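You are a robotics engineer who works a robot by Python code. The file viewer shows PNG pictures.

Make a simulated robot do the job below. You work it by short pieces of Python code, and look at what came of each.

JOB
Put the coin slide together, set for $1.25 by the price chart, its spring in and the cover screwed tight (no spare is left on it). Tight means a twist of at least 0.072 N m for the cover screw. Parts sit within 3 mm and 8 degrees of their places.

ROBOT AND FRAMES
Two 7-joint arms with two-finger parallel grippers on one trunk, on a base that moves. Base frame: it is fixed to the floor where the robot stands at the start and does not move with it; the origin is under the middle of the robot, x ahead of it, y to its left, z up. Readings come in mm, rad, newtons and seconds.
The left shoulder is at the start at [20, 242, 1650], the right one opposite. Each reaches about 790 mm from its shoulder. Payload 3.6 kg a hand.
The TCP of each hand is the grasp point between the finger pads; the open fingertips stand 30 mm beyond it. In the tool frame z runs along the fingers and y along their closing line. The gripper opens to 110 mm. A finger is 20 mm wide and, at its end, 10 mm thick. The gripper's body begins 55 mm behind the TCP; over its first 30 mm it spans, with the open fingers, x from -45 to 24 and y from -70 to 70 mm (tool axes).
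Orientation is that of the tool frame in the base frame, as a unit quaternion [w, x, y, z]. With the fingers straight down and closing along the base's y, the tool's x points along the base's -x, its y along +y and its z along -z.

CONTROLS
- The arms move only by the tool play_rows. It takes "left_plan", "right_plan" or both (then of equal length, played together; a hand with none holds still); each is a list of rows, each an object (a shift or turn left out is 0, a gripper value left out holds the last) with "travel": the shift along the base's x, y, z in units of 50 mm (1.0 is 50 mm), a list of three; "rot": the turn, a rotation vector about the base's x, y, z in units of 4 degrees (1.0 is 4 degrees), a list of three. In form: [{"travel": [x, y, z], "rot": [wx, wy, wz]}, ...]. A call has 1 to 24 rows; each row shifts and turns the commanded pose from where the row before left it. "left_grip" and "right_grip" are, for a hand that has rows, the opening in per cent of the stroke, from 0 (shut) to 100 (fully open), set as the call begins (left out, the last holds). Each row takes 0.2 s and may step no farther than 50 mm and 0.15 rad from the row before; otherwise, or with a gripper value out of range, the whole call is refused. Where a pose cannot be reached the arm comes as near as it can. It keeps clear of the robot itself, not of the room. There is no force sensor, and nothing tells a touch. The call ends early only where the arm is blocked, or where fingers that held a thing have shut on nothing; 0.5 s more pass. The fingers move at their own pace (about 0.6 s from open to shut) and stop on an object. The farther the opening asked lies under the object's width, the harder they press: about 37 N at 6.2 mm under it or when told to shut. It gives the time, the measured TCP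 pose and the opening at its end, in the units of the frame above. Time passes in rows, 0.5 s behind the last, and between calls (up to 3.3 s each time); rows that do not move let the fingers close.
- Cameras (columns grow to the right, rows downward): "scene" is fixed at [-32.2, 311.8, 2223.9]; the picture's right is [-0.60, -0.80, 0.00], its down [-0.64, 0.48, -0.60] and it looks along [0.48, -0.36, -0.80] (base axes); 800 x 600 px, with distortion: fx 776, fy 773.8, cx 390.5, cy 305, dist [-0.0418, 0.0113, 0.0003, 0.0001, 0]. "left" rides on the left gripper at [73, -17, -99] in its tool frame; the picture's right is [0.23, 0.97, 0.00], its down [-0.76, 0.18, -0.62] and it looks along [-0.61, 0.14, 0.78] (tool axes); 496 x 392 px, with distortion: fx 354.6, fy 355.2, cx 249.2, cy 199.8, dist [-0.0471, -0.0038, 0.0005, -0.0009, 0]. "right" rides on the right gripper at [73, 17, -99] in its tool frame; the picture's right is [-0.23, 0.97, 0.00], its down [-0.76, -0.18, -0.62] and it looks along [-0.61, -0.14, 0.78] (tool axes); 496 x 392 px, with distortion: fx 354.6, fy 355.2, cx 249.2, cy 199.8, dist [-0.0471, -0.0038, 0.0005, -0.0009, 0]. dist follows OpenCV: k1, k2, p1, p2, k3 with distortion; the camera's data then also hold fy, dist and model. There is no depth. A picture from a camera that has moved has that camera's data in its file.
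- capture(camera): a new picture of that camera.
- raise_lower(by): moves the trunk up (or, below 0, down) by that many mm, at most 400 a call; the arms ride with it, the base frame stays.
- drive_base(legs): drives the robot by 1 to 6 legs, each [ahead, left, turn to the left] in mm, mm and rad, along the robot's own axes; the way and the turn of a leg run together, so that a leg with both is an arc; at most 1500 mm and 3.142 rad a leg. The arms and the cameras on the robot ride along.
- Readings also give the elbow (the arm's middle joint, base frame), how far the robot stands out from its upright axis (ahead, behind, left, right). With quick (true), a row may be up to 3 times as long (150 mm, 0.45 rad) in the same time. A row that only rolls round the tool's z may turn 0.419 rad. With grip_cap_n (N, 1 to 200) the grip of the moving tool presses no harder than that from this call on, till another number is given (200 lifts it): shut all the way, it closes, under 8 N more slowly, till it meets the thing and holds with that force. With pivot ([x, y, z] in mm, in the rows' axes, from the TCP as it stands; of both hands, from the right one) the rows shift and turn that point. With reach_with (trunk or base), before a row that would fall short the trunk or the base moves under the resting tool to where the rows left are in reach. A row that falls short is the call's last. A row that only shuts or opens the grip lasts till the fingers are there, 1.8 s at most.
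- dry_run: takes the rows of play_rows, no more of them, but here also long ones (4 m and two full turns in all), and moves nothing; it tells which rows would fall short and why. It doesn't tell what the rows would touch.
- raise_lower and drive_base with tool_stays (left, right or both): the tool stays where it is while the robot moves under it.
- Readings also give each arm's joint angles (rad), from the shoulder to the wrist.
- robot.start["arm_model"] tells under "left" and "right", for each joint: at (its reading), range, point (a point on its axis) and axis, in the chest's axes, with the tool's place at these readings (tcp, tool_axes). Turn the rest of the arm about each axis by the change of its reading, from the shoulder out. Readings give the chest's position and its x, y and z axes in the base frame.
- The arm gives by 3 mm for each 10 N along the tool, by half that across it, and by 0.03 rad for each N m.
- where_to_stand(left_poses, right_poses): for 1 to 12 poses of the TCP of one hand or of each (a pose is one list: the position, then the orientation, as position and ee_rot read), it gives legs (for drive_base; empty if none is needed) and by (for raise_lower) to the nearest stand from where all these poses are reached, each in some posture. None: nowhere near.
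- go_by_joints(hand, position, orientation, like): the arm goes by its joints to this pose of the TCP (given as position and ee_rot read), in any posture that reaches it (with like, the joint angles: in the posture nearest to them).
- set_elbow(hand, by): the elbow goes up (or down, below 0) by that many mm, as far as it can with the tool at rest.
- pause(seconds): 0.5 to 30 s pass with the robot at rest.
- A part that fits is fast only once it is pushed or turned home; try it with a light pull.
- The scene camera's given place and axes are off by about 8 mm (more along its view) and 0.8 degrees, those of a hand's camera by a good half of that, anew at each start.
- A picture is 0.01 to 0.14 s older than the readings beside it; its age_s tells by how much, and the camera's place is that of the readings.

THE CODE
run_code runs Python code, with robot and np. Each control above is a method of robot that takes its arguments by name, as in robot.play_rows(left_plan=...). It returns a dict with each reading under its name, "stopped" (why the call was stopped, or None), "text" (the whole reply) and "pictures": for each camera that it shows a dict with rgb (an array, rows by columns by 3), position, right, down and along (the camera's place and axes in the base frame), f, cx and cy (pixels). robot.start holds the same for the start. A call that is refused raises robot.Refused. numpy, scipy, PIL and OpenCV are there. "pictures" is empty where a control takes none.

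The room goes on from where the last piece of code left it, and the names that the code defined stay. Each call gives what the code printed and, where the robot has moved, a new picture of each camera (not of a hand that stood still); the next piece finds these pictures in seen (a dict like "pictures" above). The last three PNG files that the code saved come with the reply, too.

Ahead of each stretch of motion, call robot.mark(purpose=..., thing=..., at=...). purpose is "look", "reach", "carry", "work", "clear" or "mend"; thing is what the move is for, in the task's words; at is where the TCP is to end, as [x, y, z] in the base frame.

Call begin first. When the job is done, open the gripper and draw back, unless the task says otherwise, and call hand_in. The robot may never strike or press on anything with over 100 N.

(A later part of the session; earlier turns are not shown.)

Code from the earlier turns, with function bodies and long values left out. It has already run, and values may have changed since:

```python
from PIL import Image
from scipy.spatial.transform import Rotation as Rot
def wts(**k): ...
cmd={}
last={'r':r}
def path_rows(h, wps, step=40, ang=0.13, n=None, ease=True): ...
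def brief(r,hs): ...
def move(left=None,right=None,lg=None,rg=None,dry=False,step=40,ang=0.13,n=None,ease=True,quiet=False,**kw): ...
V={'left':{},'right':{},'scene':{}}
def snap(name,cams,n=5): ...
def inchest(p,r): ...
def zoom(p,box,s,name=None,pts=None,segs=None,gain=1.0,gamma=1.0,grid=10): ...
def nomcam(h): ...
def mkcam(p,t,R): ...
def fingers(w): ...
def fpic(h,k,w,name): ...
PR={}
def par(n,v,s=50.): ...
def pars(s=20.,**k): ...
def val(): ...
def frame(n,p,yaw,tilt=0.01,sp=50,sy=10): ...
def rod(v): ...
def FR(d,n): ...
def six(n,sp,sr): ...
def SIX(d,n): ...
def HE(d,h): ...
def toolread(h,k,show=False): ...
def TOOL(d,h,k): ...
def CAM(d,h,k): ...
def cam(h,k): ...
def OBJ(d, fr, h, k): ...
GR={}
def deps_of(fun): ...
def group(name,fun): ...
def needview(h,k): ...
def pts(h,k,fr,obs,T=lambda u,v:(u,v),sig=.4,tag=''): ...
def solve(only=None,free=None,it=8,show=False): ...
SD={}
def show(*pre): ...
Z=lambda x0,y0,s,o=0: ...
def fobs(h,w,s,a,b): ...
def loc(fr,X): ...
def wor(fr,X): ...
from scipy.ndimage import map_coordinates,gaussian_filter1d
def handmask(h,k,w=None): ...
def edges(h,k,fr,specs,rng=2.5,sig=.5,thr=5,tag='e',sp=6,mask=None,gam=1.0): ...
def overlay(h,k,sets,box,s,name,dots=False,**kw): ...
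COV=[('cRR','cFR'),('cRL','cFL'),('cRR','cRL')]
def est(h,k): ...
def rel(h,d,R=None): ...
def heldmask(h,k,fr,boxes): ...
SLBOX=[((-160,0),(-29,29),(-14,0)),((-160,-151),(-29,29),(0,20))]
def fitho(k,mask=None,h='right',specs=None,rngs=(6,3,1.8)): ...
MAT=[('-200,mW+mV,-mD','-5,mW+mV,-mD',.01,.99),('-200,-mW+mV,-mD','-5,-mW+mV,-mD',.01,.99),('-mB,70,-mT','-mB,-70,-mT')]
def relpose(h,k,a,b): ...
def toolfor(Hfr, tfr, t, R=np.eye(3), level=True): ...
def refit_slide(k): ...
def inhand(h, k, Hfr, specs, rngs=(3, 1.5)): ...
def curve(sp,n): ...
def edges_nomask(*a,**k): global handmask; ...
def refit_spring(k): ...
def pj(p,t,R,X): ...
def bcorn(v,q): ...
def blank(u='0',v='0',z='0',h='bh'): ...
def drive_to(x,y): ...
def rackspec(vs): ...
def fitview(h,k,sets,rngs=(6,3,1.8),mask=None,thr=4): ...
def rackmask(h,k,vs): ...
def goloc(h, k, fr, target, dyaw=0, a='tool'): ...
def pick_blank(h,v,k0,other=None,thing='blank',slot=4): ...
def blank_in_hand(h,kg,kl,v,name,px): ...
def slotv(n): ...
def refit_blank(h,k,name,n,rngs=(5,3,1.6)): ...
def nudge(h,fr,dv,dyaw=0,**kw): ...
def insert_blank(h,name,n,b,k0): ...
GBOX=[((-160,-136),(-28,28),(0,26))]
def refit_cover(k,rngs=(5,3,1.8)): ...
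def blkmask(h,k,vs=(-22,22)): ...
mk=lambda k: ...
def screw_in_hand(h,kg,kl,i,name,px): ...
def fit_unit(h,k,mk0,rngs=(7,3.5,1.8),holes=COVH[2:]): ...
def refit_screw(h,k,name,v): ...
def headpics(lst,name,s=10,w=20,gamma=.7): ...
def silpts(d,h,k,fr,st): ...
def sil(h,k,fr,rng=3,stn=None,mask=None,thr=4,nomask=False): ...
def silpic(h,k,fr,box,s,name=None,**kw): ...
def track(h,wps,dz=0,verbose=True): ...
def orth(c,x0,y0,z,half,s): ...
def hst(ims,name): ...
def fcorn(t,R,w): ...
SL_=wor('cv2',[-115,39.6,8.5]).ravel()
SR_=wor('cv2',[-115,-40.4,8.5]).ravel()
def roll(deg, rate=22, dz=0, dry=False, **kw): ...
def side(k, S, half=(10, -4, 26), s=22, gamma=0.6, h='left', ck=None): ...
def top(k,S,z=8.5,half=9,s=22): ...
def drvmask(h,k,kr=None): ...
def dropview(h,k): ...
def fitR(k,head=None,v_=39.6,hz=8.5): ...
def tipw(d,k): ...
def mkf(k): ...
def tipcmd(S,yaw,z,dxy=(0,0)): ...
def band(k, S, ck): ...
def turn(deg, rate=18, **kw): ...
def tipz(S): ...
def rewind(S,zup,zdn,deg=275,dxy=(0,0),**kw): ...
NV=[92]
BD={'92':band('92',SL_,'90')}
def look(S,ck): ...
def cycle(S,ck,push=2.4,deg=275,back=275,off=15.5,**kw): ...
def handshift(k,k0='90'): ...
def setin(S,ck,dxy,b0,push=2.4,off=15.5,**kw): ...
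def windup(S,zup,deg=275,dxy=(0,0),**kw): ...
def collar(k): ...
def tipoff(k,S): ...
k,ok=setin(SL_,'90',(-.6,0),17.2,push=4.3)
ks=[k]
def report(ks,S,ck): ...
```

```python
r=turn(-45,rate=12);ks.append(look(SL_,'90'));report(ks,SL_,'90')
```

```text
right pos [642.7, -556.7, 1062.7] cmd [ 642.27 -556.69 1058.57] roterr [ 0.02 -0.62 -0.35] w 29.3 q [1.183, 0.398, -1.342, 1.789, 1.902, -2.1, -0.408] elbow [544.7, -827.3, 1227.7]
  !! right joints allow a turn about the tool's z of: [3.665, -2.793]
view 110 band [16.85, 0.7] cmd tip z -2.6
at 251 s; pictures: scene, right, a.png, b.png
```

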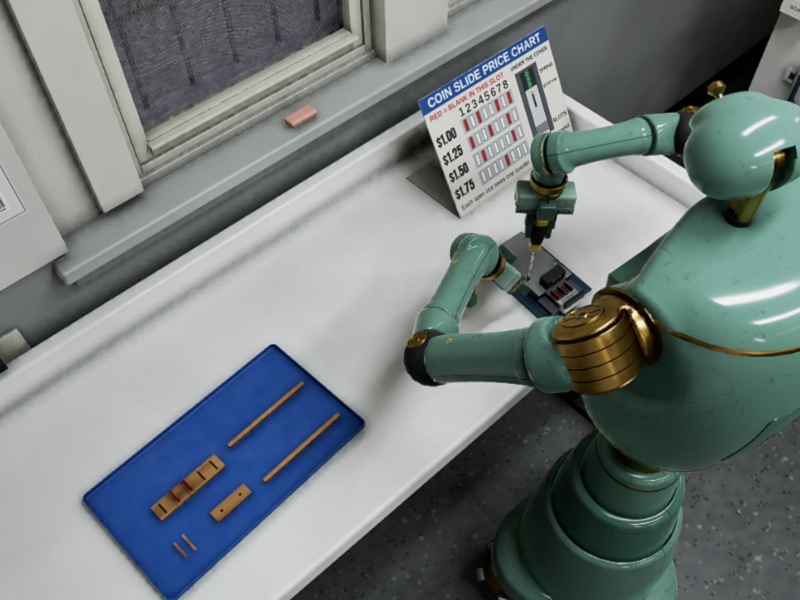

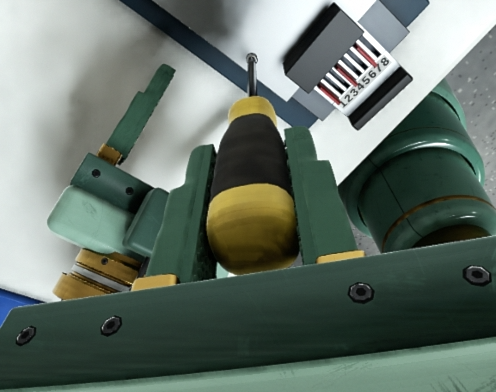

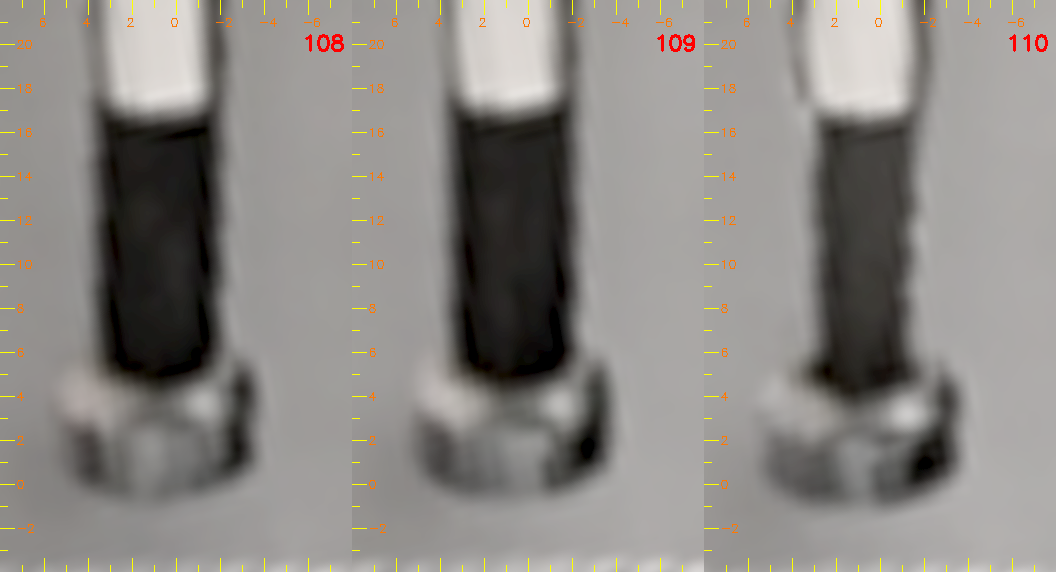

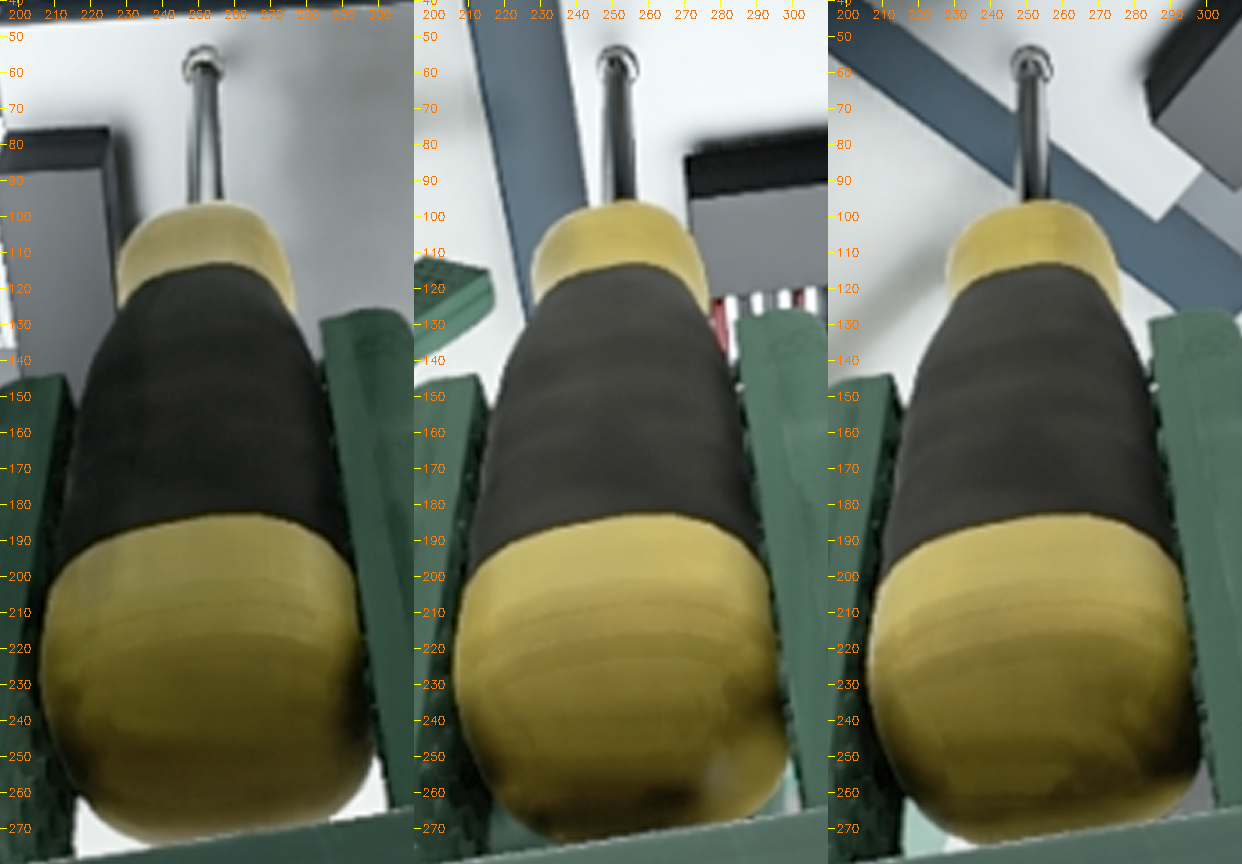

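```python
def yawnow(): 
    x=cmd['right'][1].as_matrix()[:,0];return np.degrees(np.arctan2(-x[1],-x[0]))
def hrot(k):
    # tilt of the yellow/black border on the handle: tells a twist of the handle in the pads
    a=V['right'][k]['rgb'].astype(float)[...,0];o=[]
    for u in(222,236,250,264,278):
        pr=a[172:204,u-2:u+3].mean(1);f=np.interp(np.arange(0,31,.05),np.arange(32),pr);o.append(172+gaussian_filter1d(f,16,order=1).argmax()*.05)
    return np.array(o)
for j in('90','108','109','110'): print(j,hrot(j))
ks=ks[-1:]
for i in range(3):
    r=turn(-45,rate=12);k=look(SL_,'90');ks.append(k);dh=hrot(k)-hrot('110');print(yawnow(),dh)
    if BD[k][0]>17.15 or np.abs(dh).max()>.6 or abs(r['right_gripper_width']-29.3)>.15: break
report(ks,SL_,'90')
```

```text
90 [191.6 187.1 184.4 183.5 186.1]
108 [191.   186.5  183.9  183.05 185.85]
109 [190.95 186.4  183.8  183.05 185.8 ]
110 [191.05 186.45 183.8  183.05 185.85]
right pos [639.6, -556.5, 1063.6] cmd [ 640.55 -556.55 1058.57] roterr [-0.06 -0.57 -0.22] w 29.3 q [1.269, 0.415, -1.449, 1.798, 1.901, -1.979, 0.351] elbow [550.1, -833.6, 1250.7]
  !! right joints allow a turn about the tool's z of: [2.793, -3.665]
view 111 band [16.75, 0.67] cmd tip z -2.6
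95.00000000000001 [0.   0.05 0.15 0.05 0.  ]
right pos [640.8, -554.9, 1062.8] cmd [ 639.44 -555.24 1058.57] roterr [-0.1  -0.05  0.41] w 29.3 q [1.337, 0.412, -1.529, 1.785, 1.916, -1.897, 1.096] elbow [553.2, -832.1, 1265.5]
  !! right joints allow a turn about the tool's z of: [2.443, -4.363]
view 112 band [16.8, 0.6] cmd tip z -2.6
50.000000000000014 [-0.05  0.05  0.15  0.05  0.05]
right pos [641.3, -552.6, 1062.5] cmd [ 639.59 -553.52 1058.57] roterr [-0.22 -0.12  0.96] w 29.3 q [1.401, 0.407, -1.606, 1.784, 1.923, -1.813, 1.85] elbow [562.2, -827.0, 1280.2]
  !! right joints allow a turn about the tool's z of: [1.222, -5.236]
view 113 band [16.55, 0.7] cmd tip z -2.6
5.000000000000012 [0.1 0.2 0.3 0.2 0.2]
at 255 s; pictures: scene, right, a.png, b.png
```

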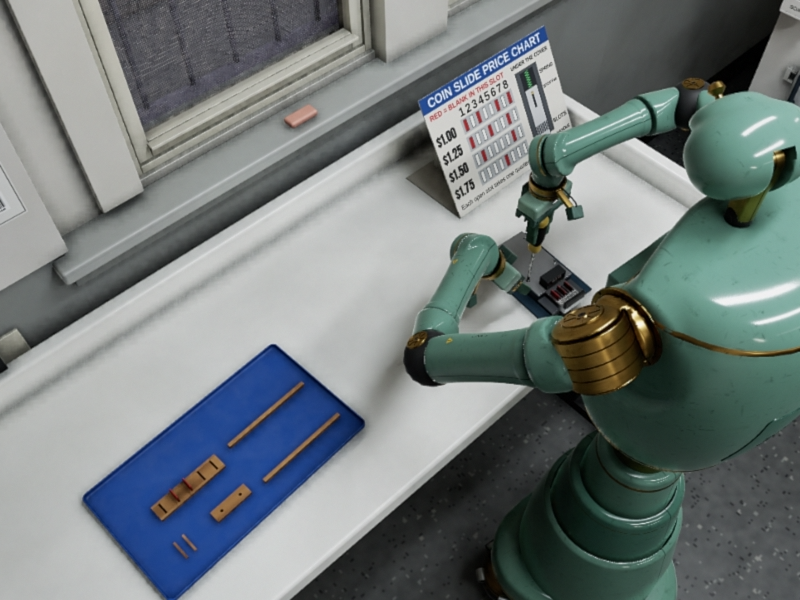

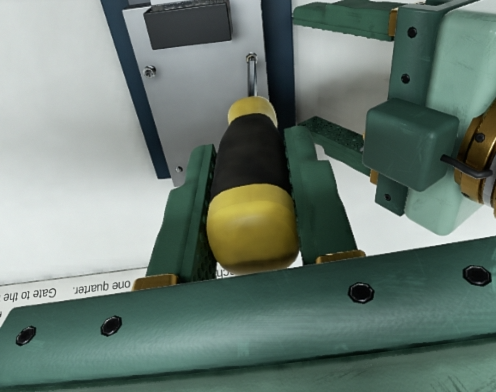

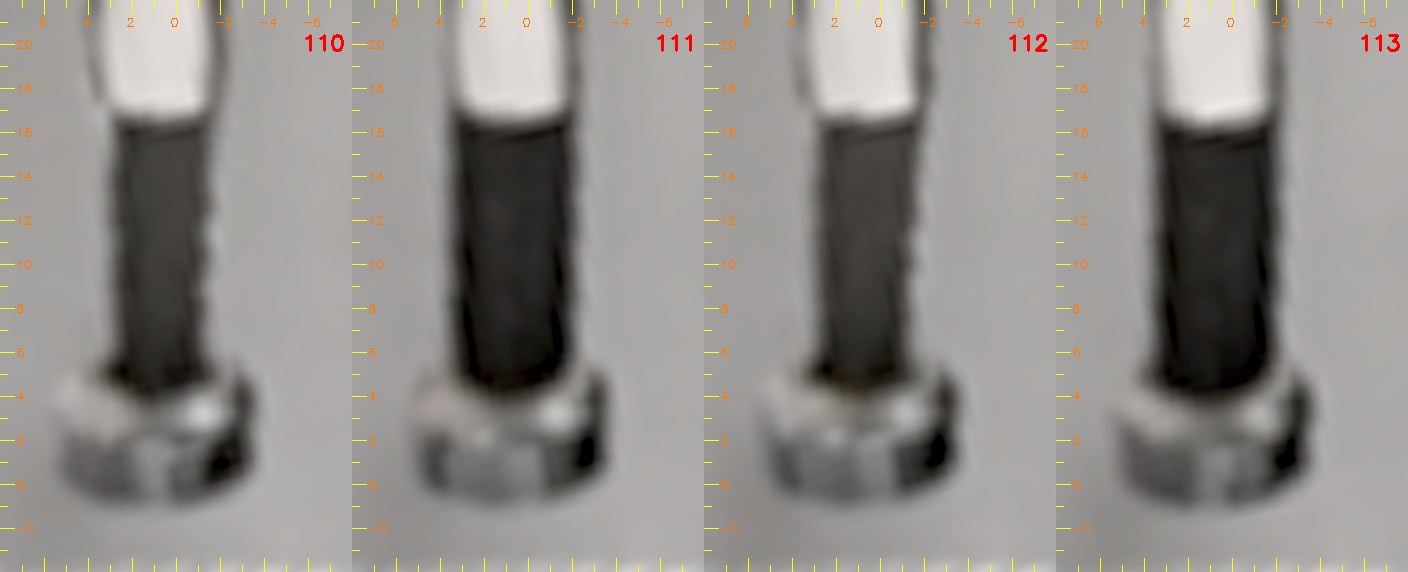

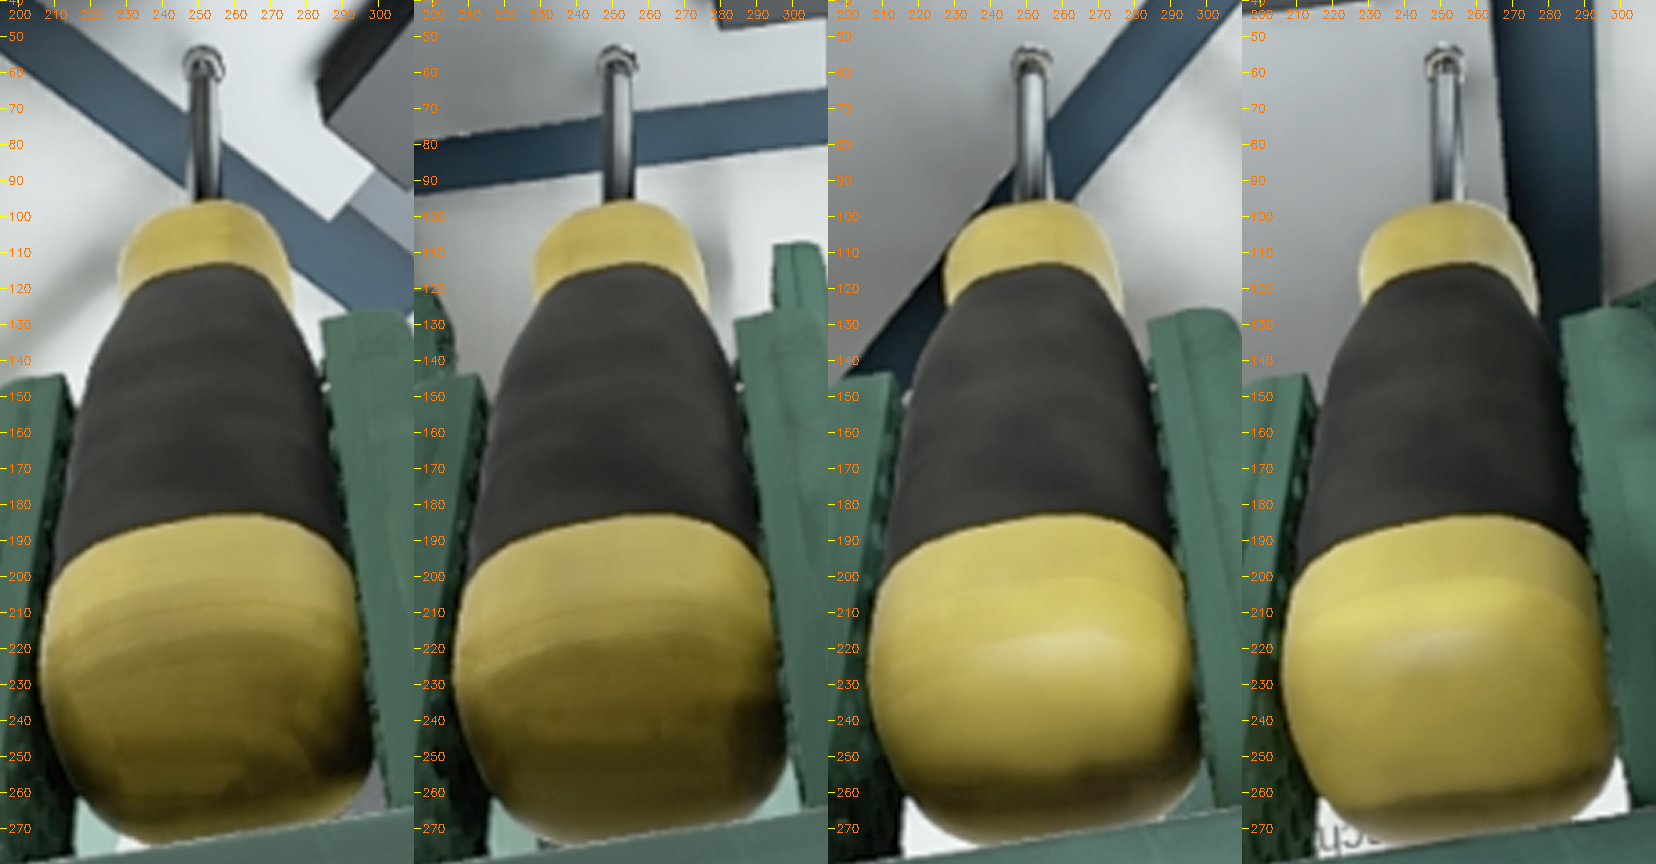

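```python
import io,contextlib
def yawlag(k):
    needview('right',k);PR['vr'+k+'_rz'][2]=1.0
    with contextlib.redirect_stdout(io.StringIO()): fitR(k)
    t,R=TOOL(val(),'right',k);e=np.degrees((Rot.from_matrix(R)*V['right'][k]['cmd'][1].inv()).as_rotvec())
    x=V['right'][k]['cmd'][1].as_matrix()[:,0];e0=np.degrees((Rot.from_matrix(toolread('right',k)[1])*V['right'][k]['cmd'][1].inv()).as_rotvec())
    print(k,'yaw',round(np.degrees(np.arctan2(-x[1],-x[0]))%360),'lag pic',round(e[2],2),'+-',round(SD['vr'+k+'_rz'],2),'read',round(e0[2],2),'tilt',e[:2],'dpos',t-V['right'][k]['cmd'][0],BD.get(k,(0,))[0])
    return e[2]
for j in range(89,NV[0]+1): yawlag(str(j))
```

```text
89 yaw 95 lag pic 0.02 +- 0.07 read -0.08 tilt [ 0.06 -0.06] dpos [ 0.99 -0.59 -1.06] 0
90 yaw 275 lag pic -0.17 +- 0.06 read -0.17 tilt [-0.15  0.39] dpos [ 1.05  0.57 -0.71] 0
91 yaw 275 lag pic -0.36 +- 0.06 read -0.16 tilt [-0.2   0.55] dpos [1.48 0.39 1.18] 0
92 yaw 5 lag pic -0.1 +- 0.08 read -0.25 tilt [-0.27  0.34] dpos [0.78 0.29 0.95] 20.15
93 yaw 280 lag pic -0.2 +- 0.06 read -0.13 tilt [-0.14  0.16] dpos [0.06 0.29 1.46] 20.0
94 yaw 5 lag pic 0.19 +- 0.08 read 0.05 tilt [-0.37  0.48] dpos [0.62 0.47 1.87] 19.45
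95 yaw 280 lag pic -0.34 +- 0.06 read -0.18 tilt [-0.16  0.33] dpos [0.37 0.77 1.74] 19.5
96 yaw 5 lag pic 0.76 +- 0.08 read 0.11 tilt [-0.47  0.15] dpos [-0.45  0.67  1.78] 18.7
97 yaw 280 lag pic -0.25 +- 0.06 read -0.05 tilt [0.07 0.17] dpos [-0.31  0.23  2.02] 18.95
98 yaw 5 lag pic 0.31 +- 0.08 read 0.28 tilt [-0.12  0.52] dpos [ 0.38 -0.58  2.28] 18.35
99 yaw 280 lag pic -0.29 +- 0.06 read -0.09 tilt [-0.16 -0.14] dpos [ 0.71 -0.27  4.47] 21.75
100 yaw 280 lag pic -0.27 +- 0.06 read -0.22 tilt [-0.09  0.2 ] dpos [ 0.95  0.01 -1.07] 24.7
101 yaw 280 lag pic -0.29 +- 0.06 read -0.26 tilt [-0.09  0.21] dpos [ 0.78 -0.15  2.15] 18.65
102 yaw 5 lag pic 0.95 +- 0.08 read -0.15 tilt [-0.41  0.34] dpos [0.65 0.43 2.03] 17.7
103 yaw 280 lag pic -0.42 +- 0.06 read 0.04 tilt [-0.16  0.12] dpos [ 0.5   0.26 -1.23] 24.15
104 yaw 280 lag pic -0.26 +- 0.06 read -0.23 tilt [-0.24  0.18] dpos [0.39 0.58 2.66] 18.35
105 yaw 140 lag pic 0.6 +- 0.11 read -0.09 tilt [ 0.17 -0.15] dpos [ 0.82 -0.81  1.34] 17.6
106 yaw 5 lag pic -0.03 +- 0.08 read -0.32 tilt [-0.33 -0.1 ] dpos [-0.85  0.06  1.87] 16.95
107 yaw 280 lag pic -1.32 +- 0.06 read -0.22 tilt [-0.12  0.07] dpos [ 1.2   0.62 -1.18] 23.65
108 yaw 280 lag pic -0.53 +- 0.06 read -0.4 tilt [-0.16 -0.05] dpos [0.54 0.91 3.47] 17.0
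109 yaw 185 lag pic -0.16 +- 0.13 read -0.16 tilt [ 0.28 -0.15] dpos [ 1.33 -0.22  4.41] 17.15
110 yaw 140 lag pic -0.01 +- 0.11 read -0.29 tilt [ 0.11 -0.47] dpos [ 0.38 -0.23  3.44] 16.85
111 yaw 95 lag pic -0.19 +- 0.07 read -0.24 tilt [-0.03 -0.53] dpos [ 0.27 -0.08  2.61] 16.75
112 yaw 50 lag pic 0.81 +- 0.07 read 0.41 tilt [-0.27 -0.03] dpos [ 0.66 -0.05  3.92] 16.8
113 yaw 5 lag pic 1.34 +- 0.08 read 0.9 tilt [-0.18 -0.04] dpos [ 0.47 -0.    3.89] 16.55
at 255 s; pictures: none, as the robot has not moved
```

```python
def fitR2(k,S,engaged=True,pr=True):
    h='right';dropview(h,k);needview(h,k);PR['vr'+k+'_rz'][2]=.12
    sv=lambda:solve(only=lambda g:g.startswith('r'+k+':'),free=lambda n:n.startswith('vr'+k+'_'))
    if engaged:
        tgt=S-[0,0,8.5]+[0,0,BD[k][0]-15.5]
        def f(d):
            t,R=TOOL(d,'right',k);return (t+R@np.array([-1.7,-1.1,175.2])-tgt)/.4
        group(f'r{k}:eng',f);sv()
    for i,rg in enumerate((3.5,2.5,1.5,1.5)):
        if i==1: PR['vr'+k+'_rz'][2]=1.
        m0=drvmask(h,k);m1=m0|heldmask(h,k,'cv2',GBOX)
        edges(h,k,'cv2',COV,rg,mask=m1)
        edges(h,k,'ho',MAT[:2],rg,mask=m1|heldmask(h,k,'ho',[((-205,0),(-50,50),(-25,5))])|heldmask(h,k,'sl2',SLBOX));sv()
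    d=val();t,R=TOOL(d,h,k);e=np.degrees((Rot.from_matrix(R)*V[h][k]['cmd'][1].inv()).as_rotvec())
    if pr: print(k,'lag',e,{g[len(k)+2:]:(len(f(d)),round(float(np.sqrt(np.mean(f(d)**2))),2)) for g,(f,_) in GR.items() if g.startswith('r'+k+':')})
    return e
for j in('92','94','96','98','102','105','106','109','110','111','112','113'): fitR2(j,SL_)
hst([overlay('right',j,[('cv2',COV),('ho',MAT[:2])],(90,0,310,200),4,None,dots=True) for j in('102','113')],'a.png')
```

```text
92 lag [-0.29  0.35 -0.1 ] {'eng': (3, 0.89), 'cv2:e': (29, 0.23), 'ho:e': (36, 0.35)}
94 lag [-0.38  0.46  0.19] {'eng': (3, 1.12), 'cv2:e': (29, 0.17), 'ho:e': (36, 0.42)}
96 lag [-0.49  0.16  0.75] {'eng': (3, 0.86), 'cv2:e': (30, 0.17), 'ho:e': (36, 0.28)}
98 lag [-0.13  0.49  0.32] {'eng': (3, 1.14), 'cv2:e': (29, 0.15), 'ho:e': (36, 0.24)}
102 lag [-0.46  0.3   0.91] {'eng': (3, 1.05), 'cv2:e': (30, 0.18), 'ho:e': (36, 0.24)}
105 lag [ 0.15 -0.13  0.43] {'eng': (3, 0.74), 'cv2:e': (16, 0.38), 'ho:e': (15, 0.38)}
106 lag [-0.39 -0.18 -0.01] {'eng': (3, 1.25), 'cv2:e': (27, 0.19), 'ho:e': (36, 0.26)}
109 lag [ 0.31 -0.13 -0.05] {'eng': (3, 1.17), 'cv2:e': (19, 0.53), 'ho:e': (25, 0.19)}
110 lag [ 0.09 -0.44 -0.2 ] {'eng': (3, 0.68), 'cv2:e': (16, 0.37), 'ho:e': (16, 0.19)}
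111 lag [-0.13 -0.6  -0.28] {'eng': (3, 1.03), 'cv2:e': (37, 0.29), 'ho:e': (19, 0.28)}
112 lag [-0.36  0.02  0.71] {'eng': (3, 1.28), 'cv2:e': (40, 0.32), 'ho:e': (21, 0.4)}
113 lag [-0.26 -0.07  1.29] {'eng': (3, 1.06), 'cv2:e': (28, 0.22), 'ho:e': (36, 0.22)}
at 255 s; pictures: a.png
```

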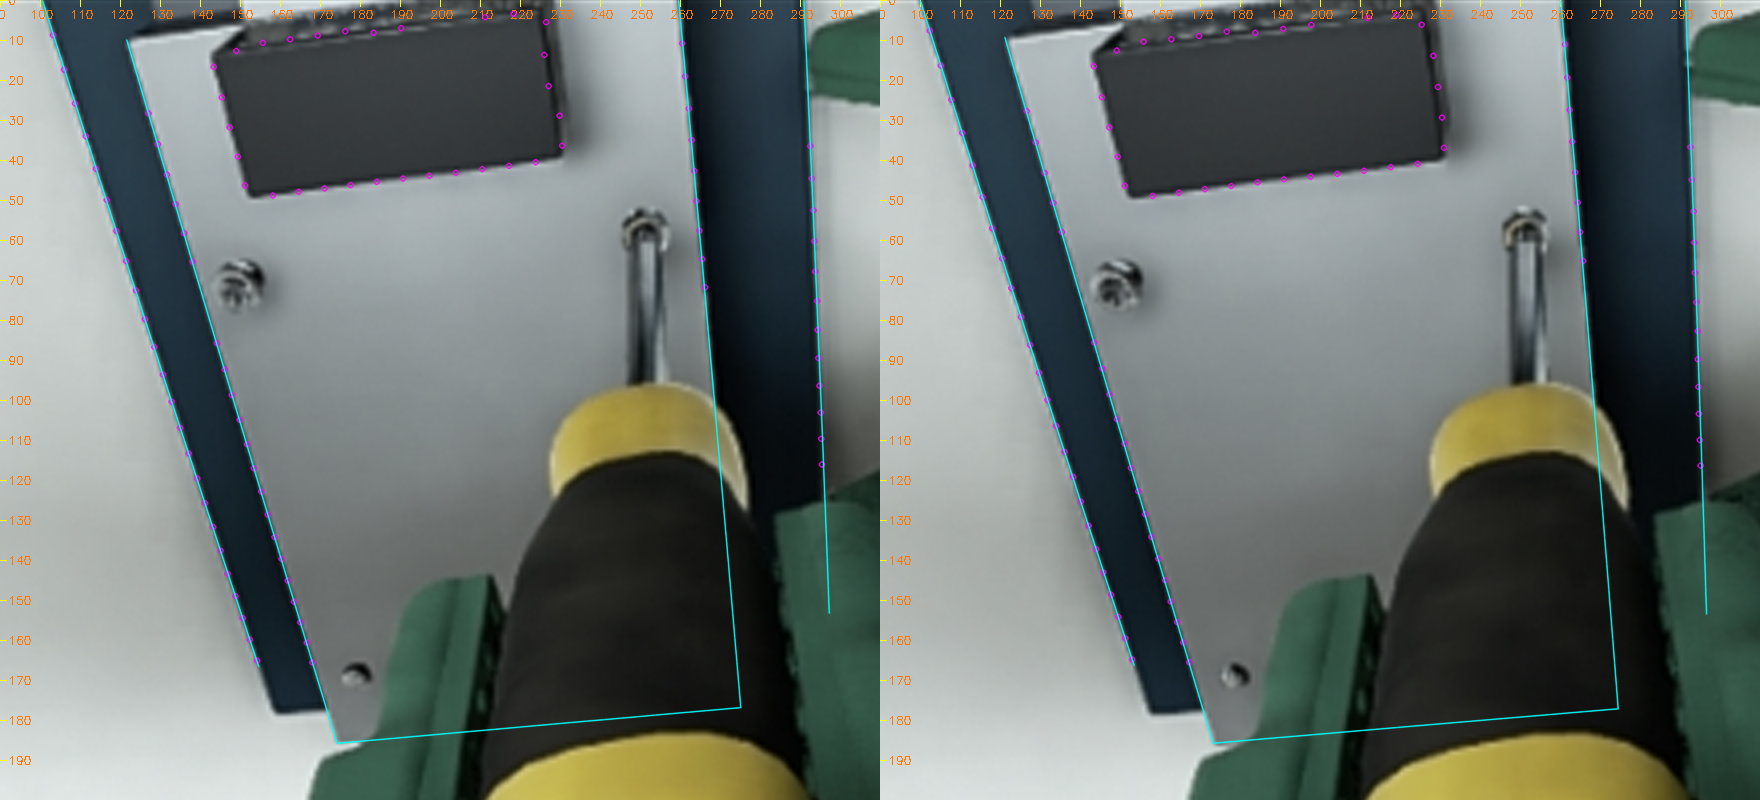

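```python
print([(j,V['right'][j].get('age_s')) for j in('92','94','96','98','102','106','107','112','113')])
r=robot.pause(seconds=.5);last['r']=r;brief(r,['right'])
k=look(SL_,'90');fitR2(k,SL_);print(hrot(k)-hrot('113'))
hst([zoom(V['right'][j],(240,47,263,70),16,gamma=.8,grid=0) for j in('106','111','112','113',k)],'a.png')
```

```text
[('92', 0.089), ('94', 0.09), ('96', 0.091), ('98', 0.091), ('102', 0.117), ('106', 0.098), ('107', 0.1), ('112', 0.104), ('113', 0.115)]
right pos [641.3, -552.5, 1062.5] cmd [ 639.59 -553.52 1058.57] roterr [-0.11 -0.    0.5 ] w 29.3 q [1.401, 0.407, -1.606, 1.782, 1.923, -1.813, 1.857] elbow [560.0, -826.5, 1277.4]
view 114 band [16.55, 0.7] cmd tip z -2.6
114 lag [-0.33  0.03  0.62] {'eng': (3, 1.18), 'cv2:e': (29, 0.17), 'ho:e': (36, 0.28)}
[0.05 0.   0.05 0.05 0.  ]
at 256 s; pictures: scene, a.png
```

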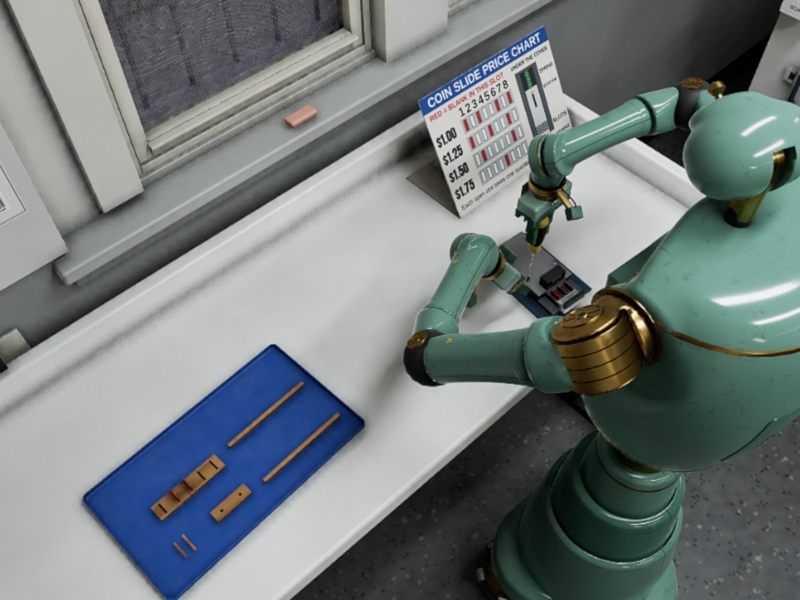

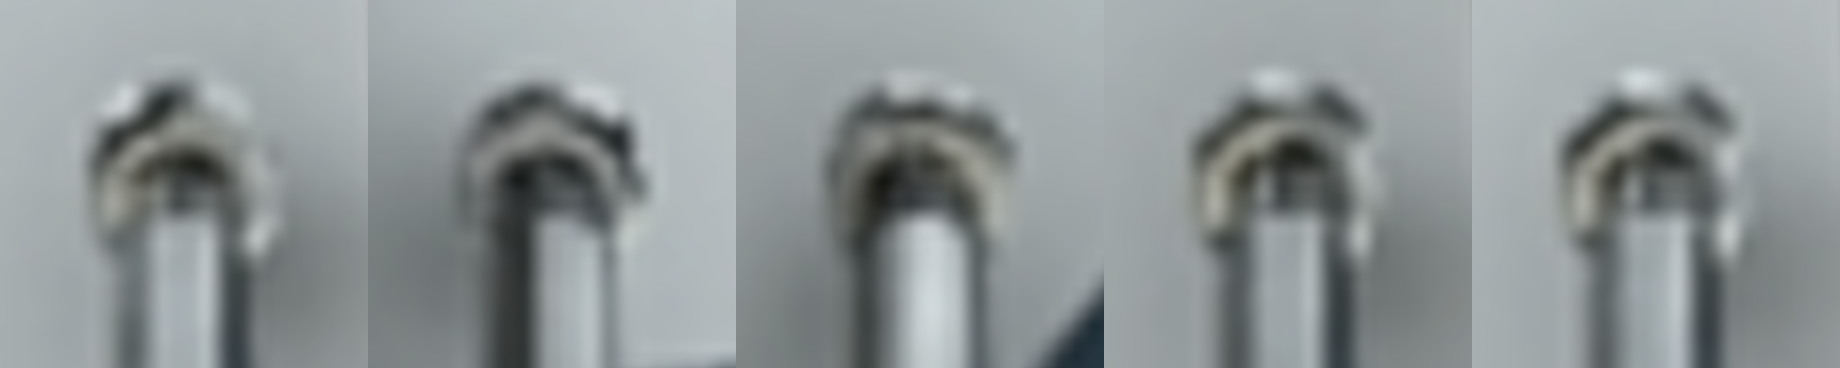

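```python
robot.mark(purpose='clear',thing='left cover screw',at=[float(x) for x in cmd['right'][0]+[0,0,17]])
r=move(right=rel('right',[0,0,15-tipz(SL_)]),step=6)
```

```text
right pos [642.2, -552.9, 1069.5] cmd [ 639.59 -553.52 1076.17] roterr [-0.7   0.2   0.04] w 29.3 q [1.424, 0.405, -1.611, 1.789, 1.95, -1.824, 1.876] elbow [561.7, -829.7, 1285.7]
  !! right joints allow a turn about the tool's z of: [1.222, -5.236]
at 257 s; pictures: scene, right
```

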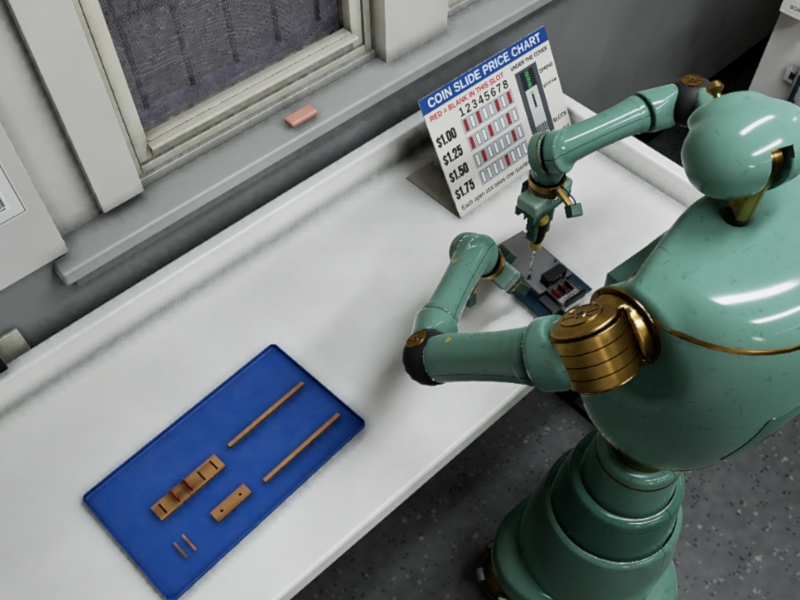

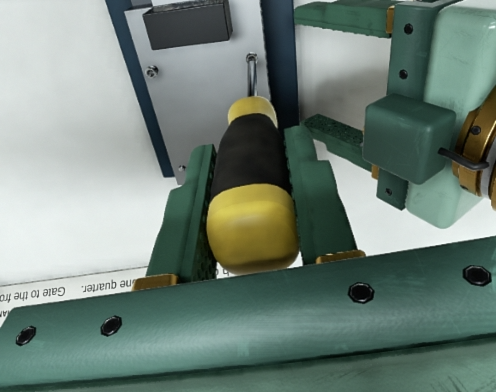

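```python
k=look(SL_,'90');fitR(k);e=fitR2(k,SL_,engaged=False);print(collar(k),hrot(k)-hrot('114'),tipoff(k,SL_))
hst([side('107',SL_,ck='90'),side(k,SL_,ck='90'),np.vstack([top('107',SL_,5),top(k,SL_,5)]),top(k,SR_,8.5)],'a.png')
```

```text
view 115 band [22.55, -0.9] cmd tip z 15.0
{'r115:cv2:e': (28, 1.83), 'r115:cv2:g': (20, 1.62), 'r115:ho:e': (36, 1.31)}
115 lag [-1.13  0.33 -0.12] {'cv2:e': (29, 1.81), 'ho:e': (36, 1.4)}
[253.18  94.95 112.8  183.45] [-0.05  0.    0.   -0.05  0.  ] [-2.38 -0.23  5.97]
at 257 s; pictures: a.png
```

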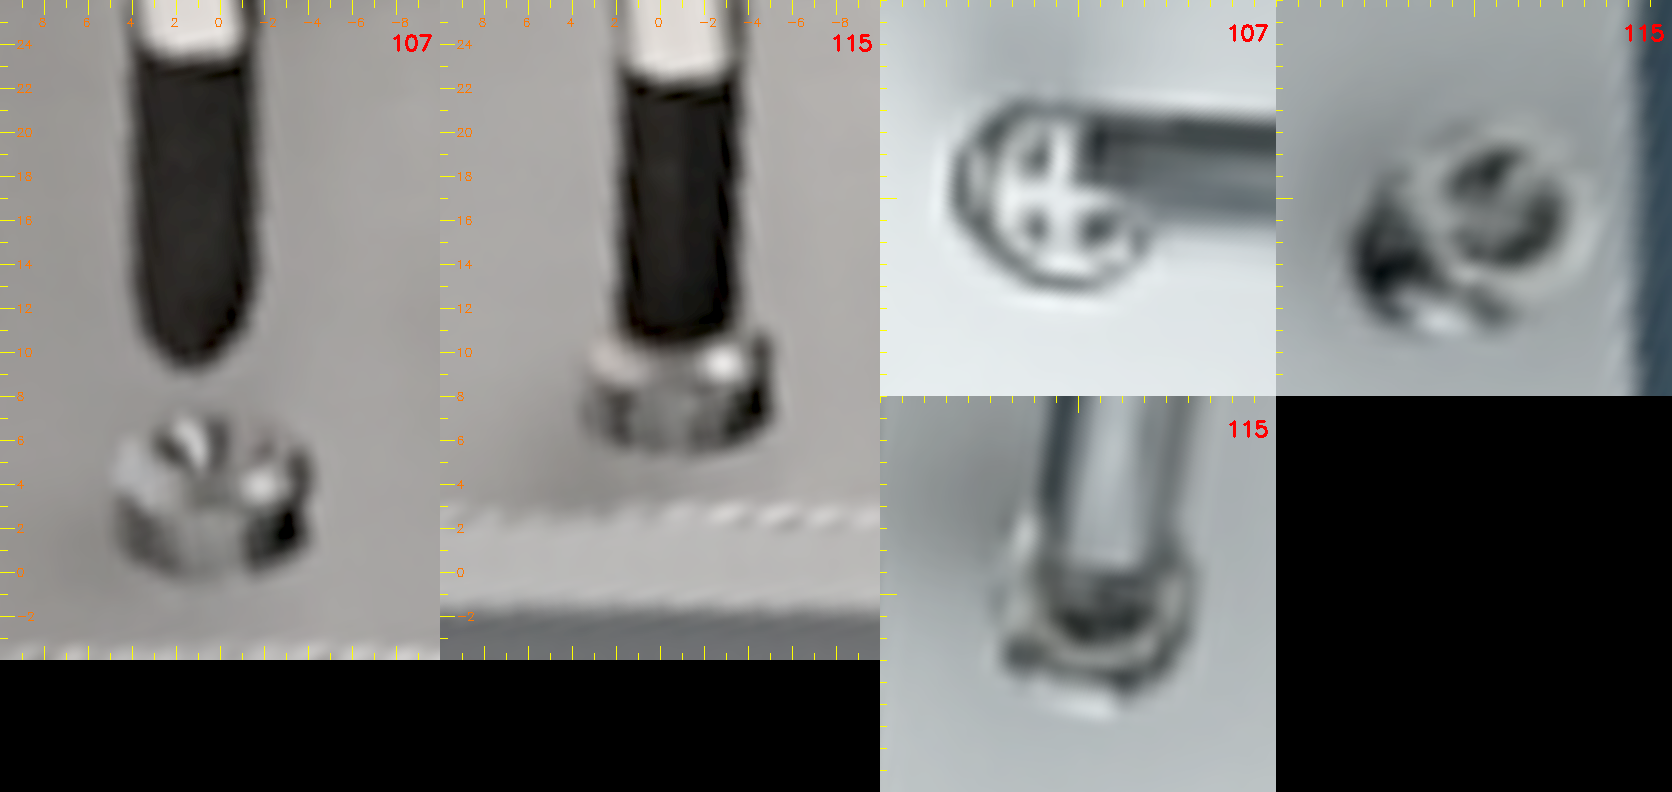

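```python
Image.fromarray(np.vstack([zoom(V['left'][j],(10,0,490,230),3.5,gamma=.7,grid=20) for j in('114','115')])).save('a.png')
```

```text
at 257 s; pictures: a.png
```

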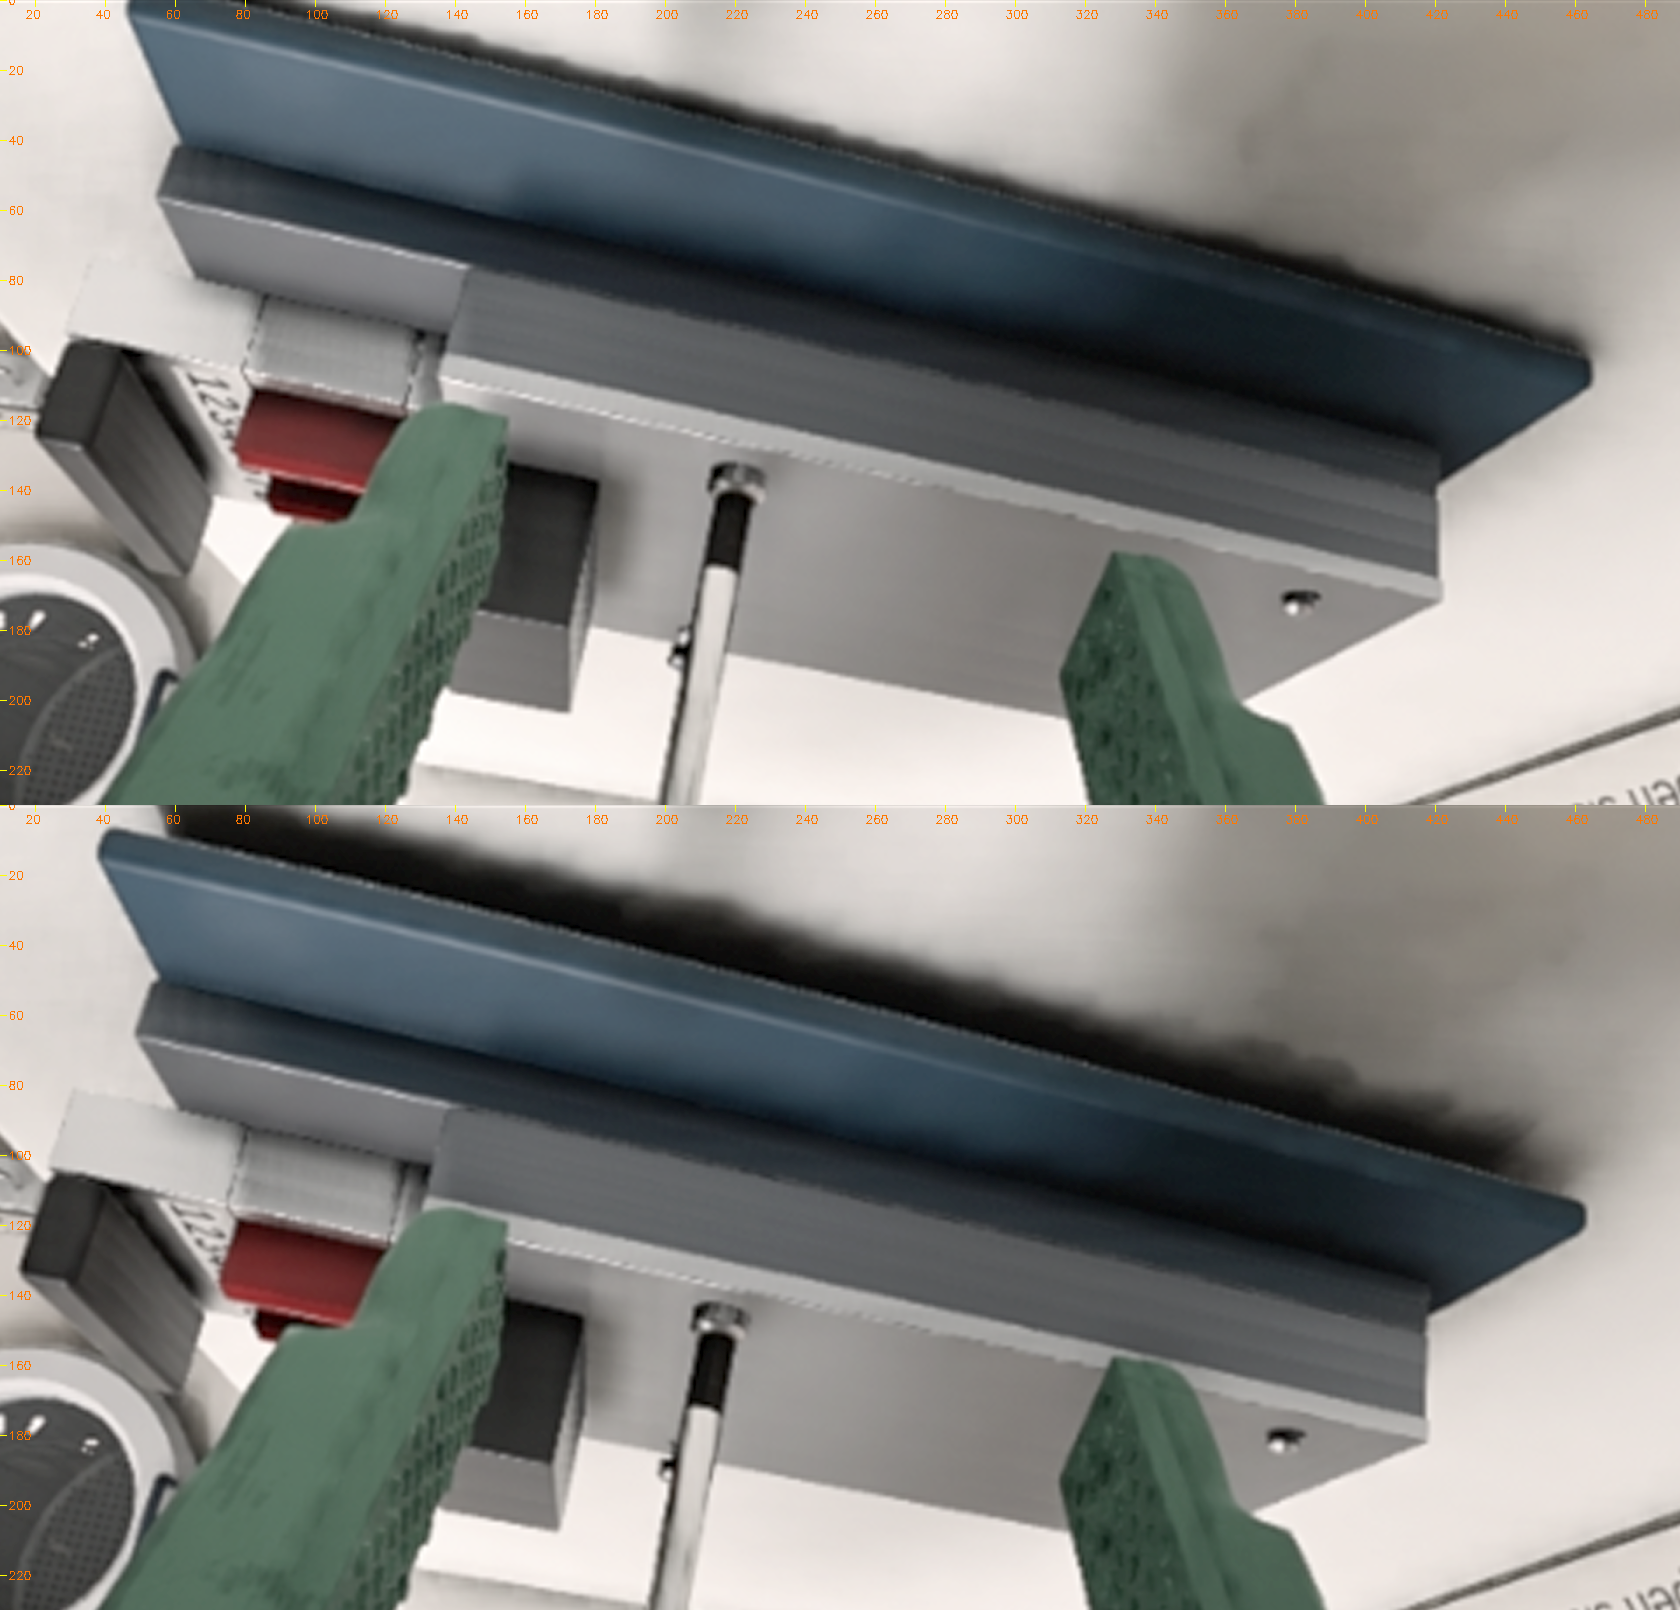

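```python
robot.mark(purpose='mend',thing='screwdriver tip bound in the left cover screw',at=[float(x) for x in cmd['right'][0]+[0,0,-12]])
r=move(right=rel('right',[0,0,3.2-tipz(SL_)]),step=2)
k1=look(SL_,'90');fitR2(k1,SL_,engaged=False)
r=turn(2.5)
k2=look(SL_,'90');fitR2(k2,SL_,engaged=False)
hst([side(j,SL_,ck='90') for j in('114',k1,k2)],'a.png')
```

```text
right pos [643.0, -553.3, 1063.9] cmd [ 639.59 -553.52 1064.37] roterr [-0.35  0.1  -0.41] w 29.3 q [1.41, 0.407, -1.611, 1.787, 1.927, -1.808, 1.874] elbow [559.9, -831.7, 1285.3]
  !! right joints allow a turn about the tool's z of: [1.222, -5.236]
view 116 band [18.6, -0.13] cmd tip z 3.2
116 lag [-0.23  0.08 -0.32] {'cv2:e': (29, 0.23), 'ho:e': (36, 0.27)}
right pos [642.6, -553.1, 1063.7] cmd [ 639.54 -553.61 1064.37] roterr [-0.34 -0.02 -0.39] w 29.3 q [1.408, 0.407, -1.609, 1.787, 1.927, -1.813, 1.834] elbow [560.5, -828.5, 1283.8]
  !! right joints allow a turn about the tool's z of: [1.222, -5.236]
view 117 band [17.95, -0.0] cmd tip z 3.2
117 lag [-0.28 -0.04 -0.3 ] {'cv2:e': (30, 0.17), 'ho:e': (36, 0.29)}
at 259 s; pictures: scene, right, a.png
```

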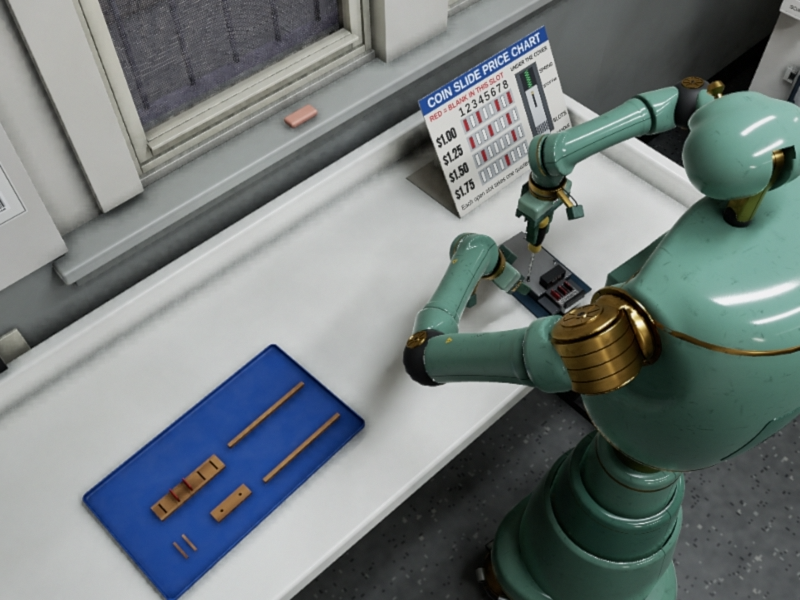

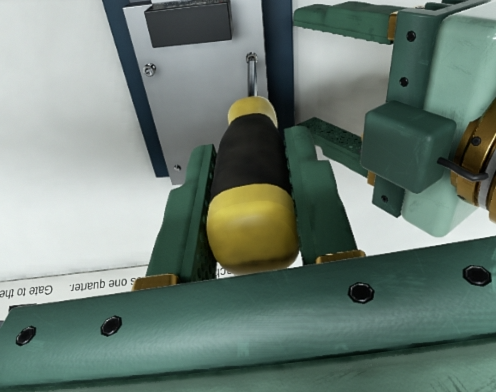

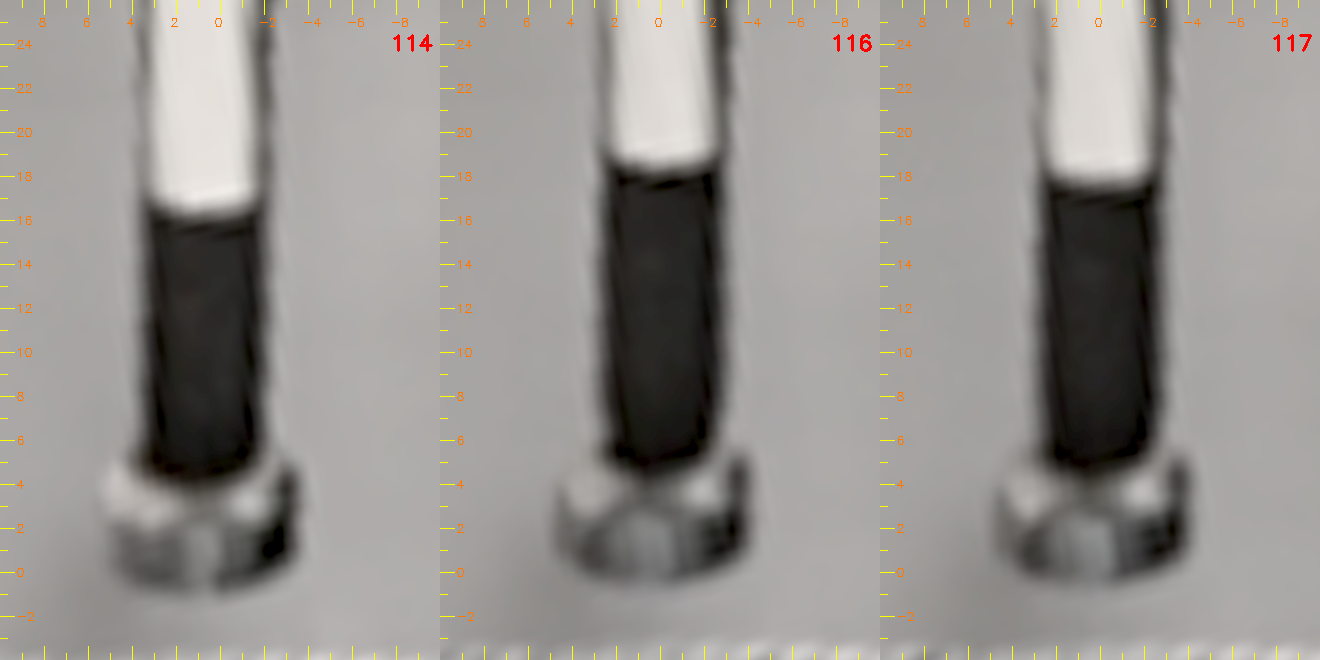

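```python
r=move(right=rel('right',[0,0,7.5-tipz(SL_)]),step=2.5)
k=look(SL_,'90');print(collar(k))
hst([side('107',SL_,ck='90'),side(k,SL_,ck='90'),top(k,SL_,5)],'a.png')
Image.fromarray(np.vstack([zoom(V['left'][j],(10,0,490,230),3.5,gamma=.7,grid=20) for j in('114',k)])).save('b.png')
```

```text
right pos [641.5, -553.2, 1068.5] cmd [ 639.54 -553.61 1068.67] roterr [-0.23 -0.01 -0.39] w 29.3 q [1.417, 0.408, -1.607, 1.791, 1.939, -1.817, 1.836] elbow [558.9, -829.2, 1283.9]
  !! right joints allow a turn about the tool's z of: [1.222, -5.236]
view 118 band [22.15, 0.17] cmd tip z 7.5
[253.1   94.9  112.85 183.45]
at 260 s; pictures: scene, right, a.png, b.png
```

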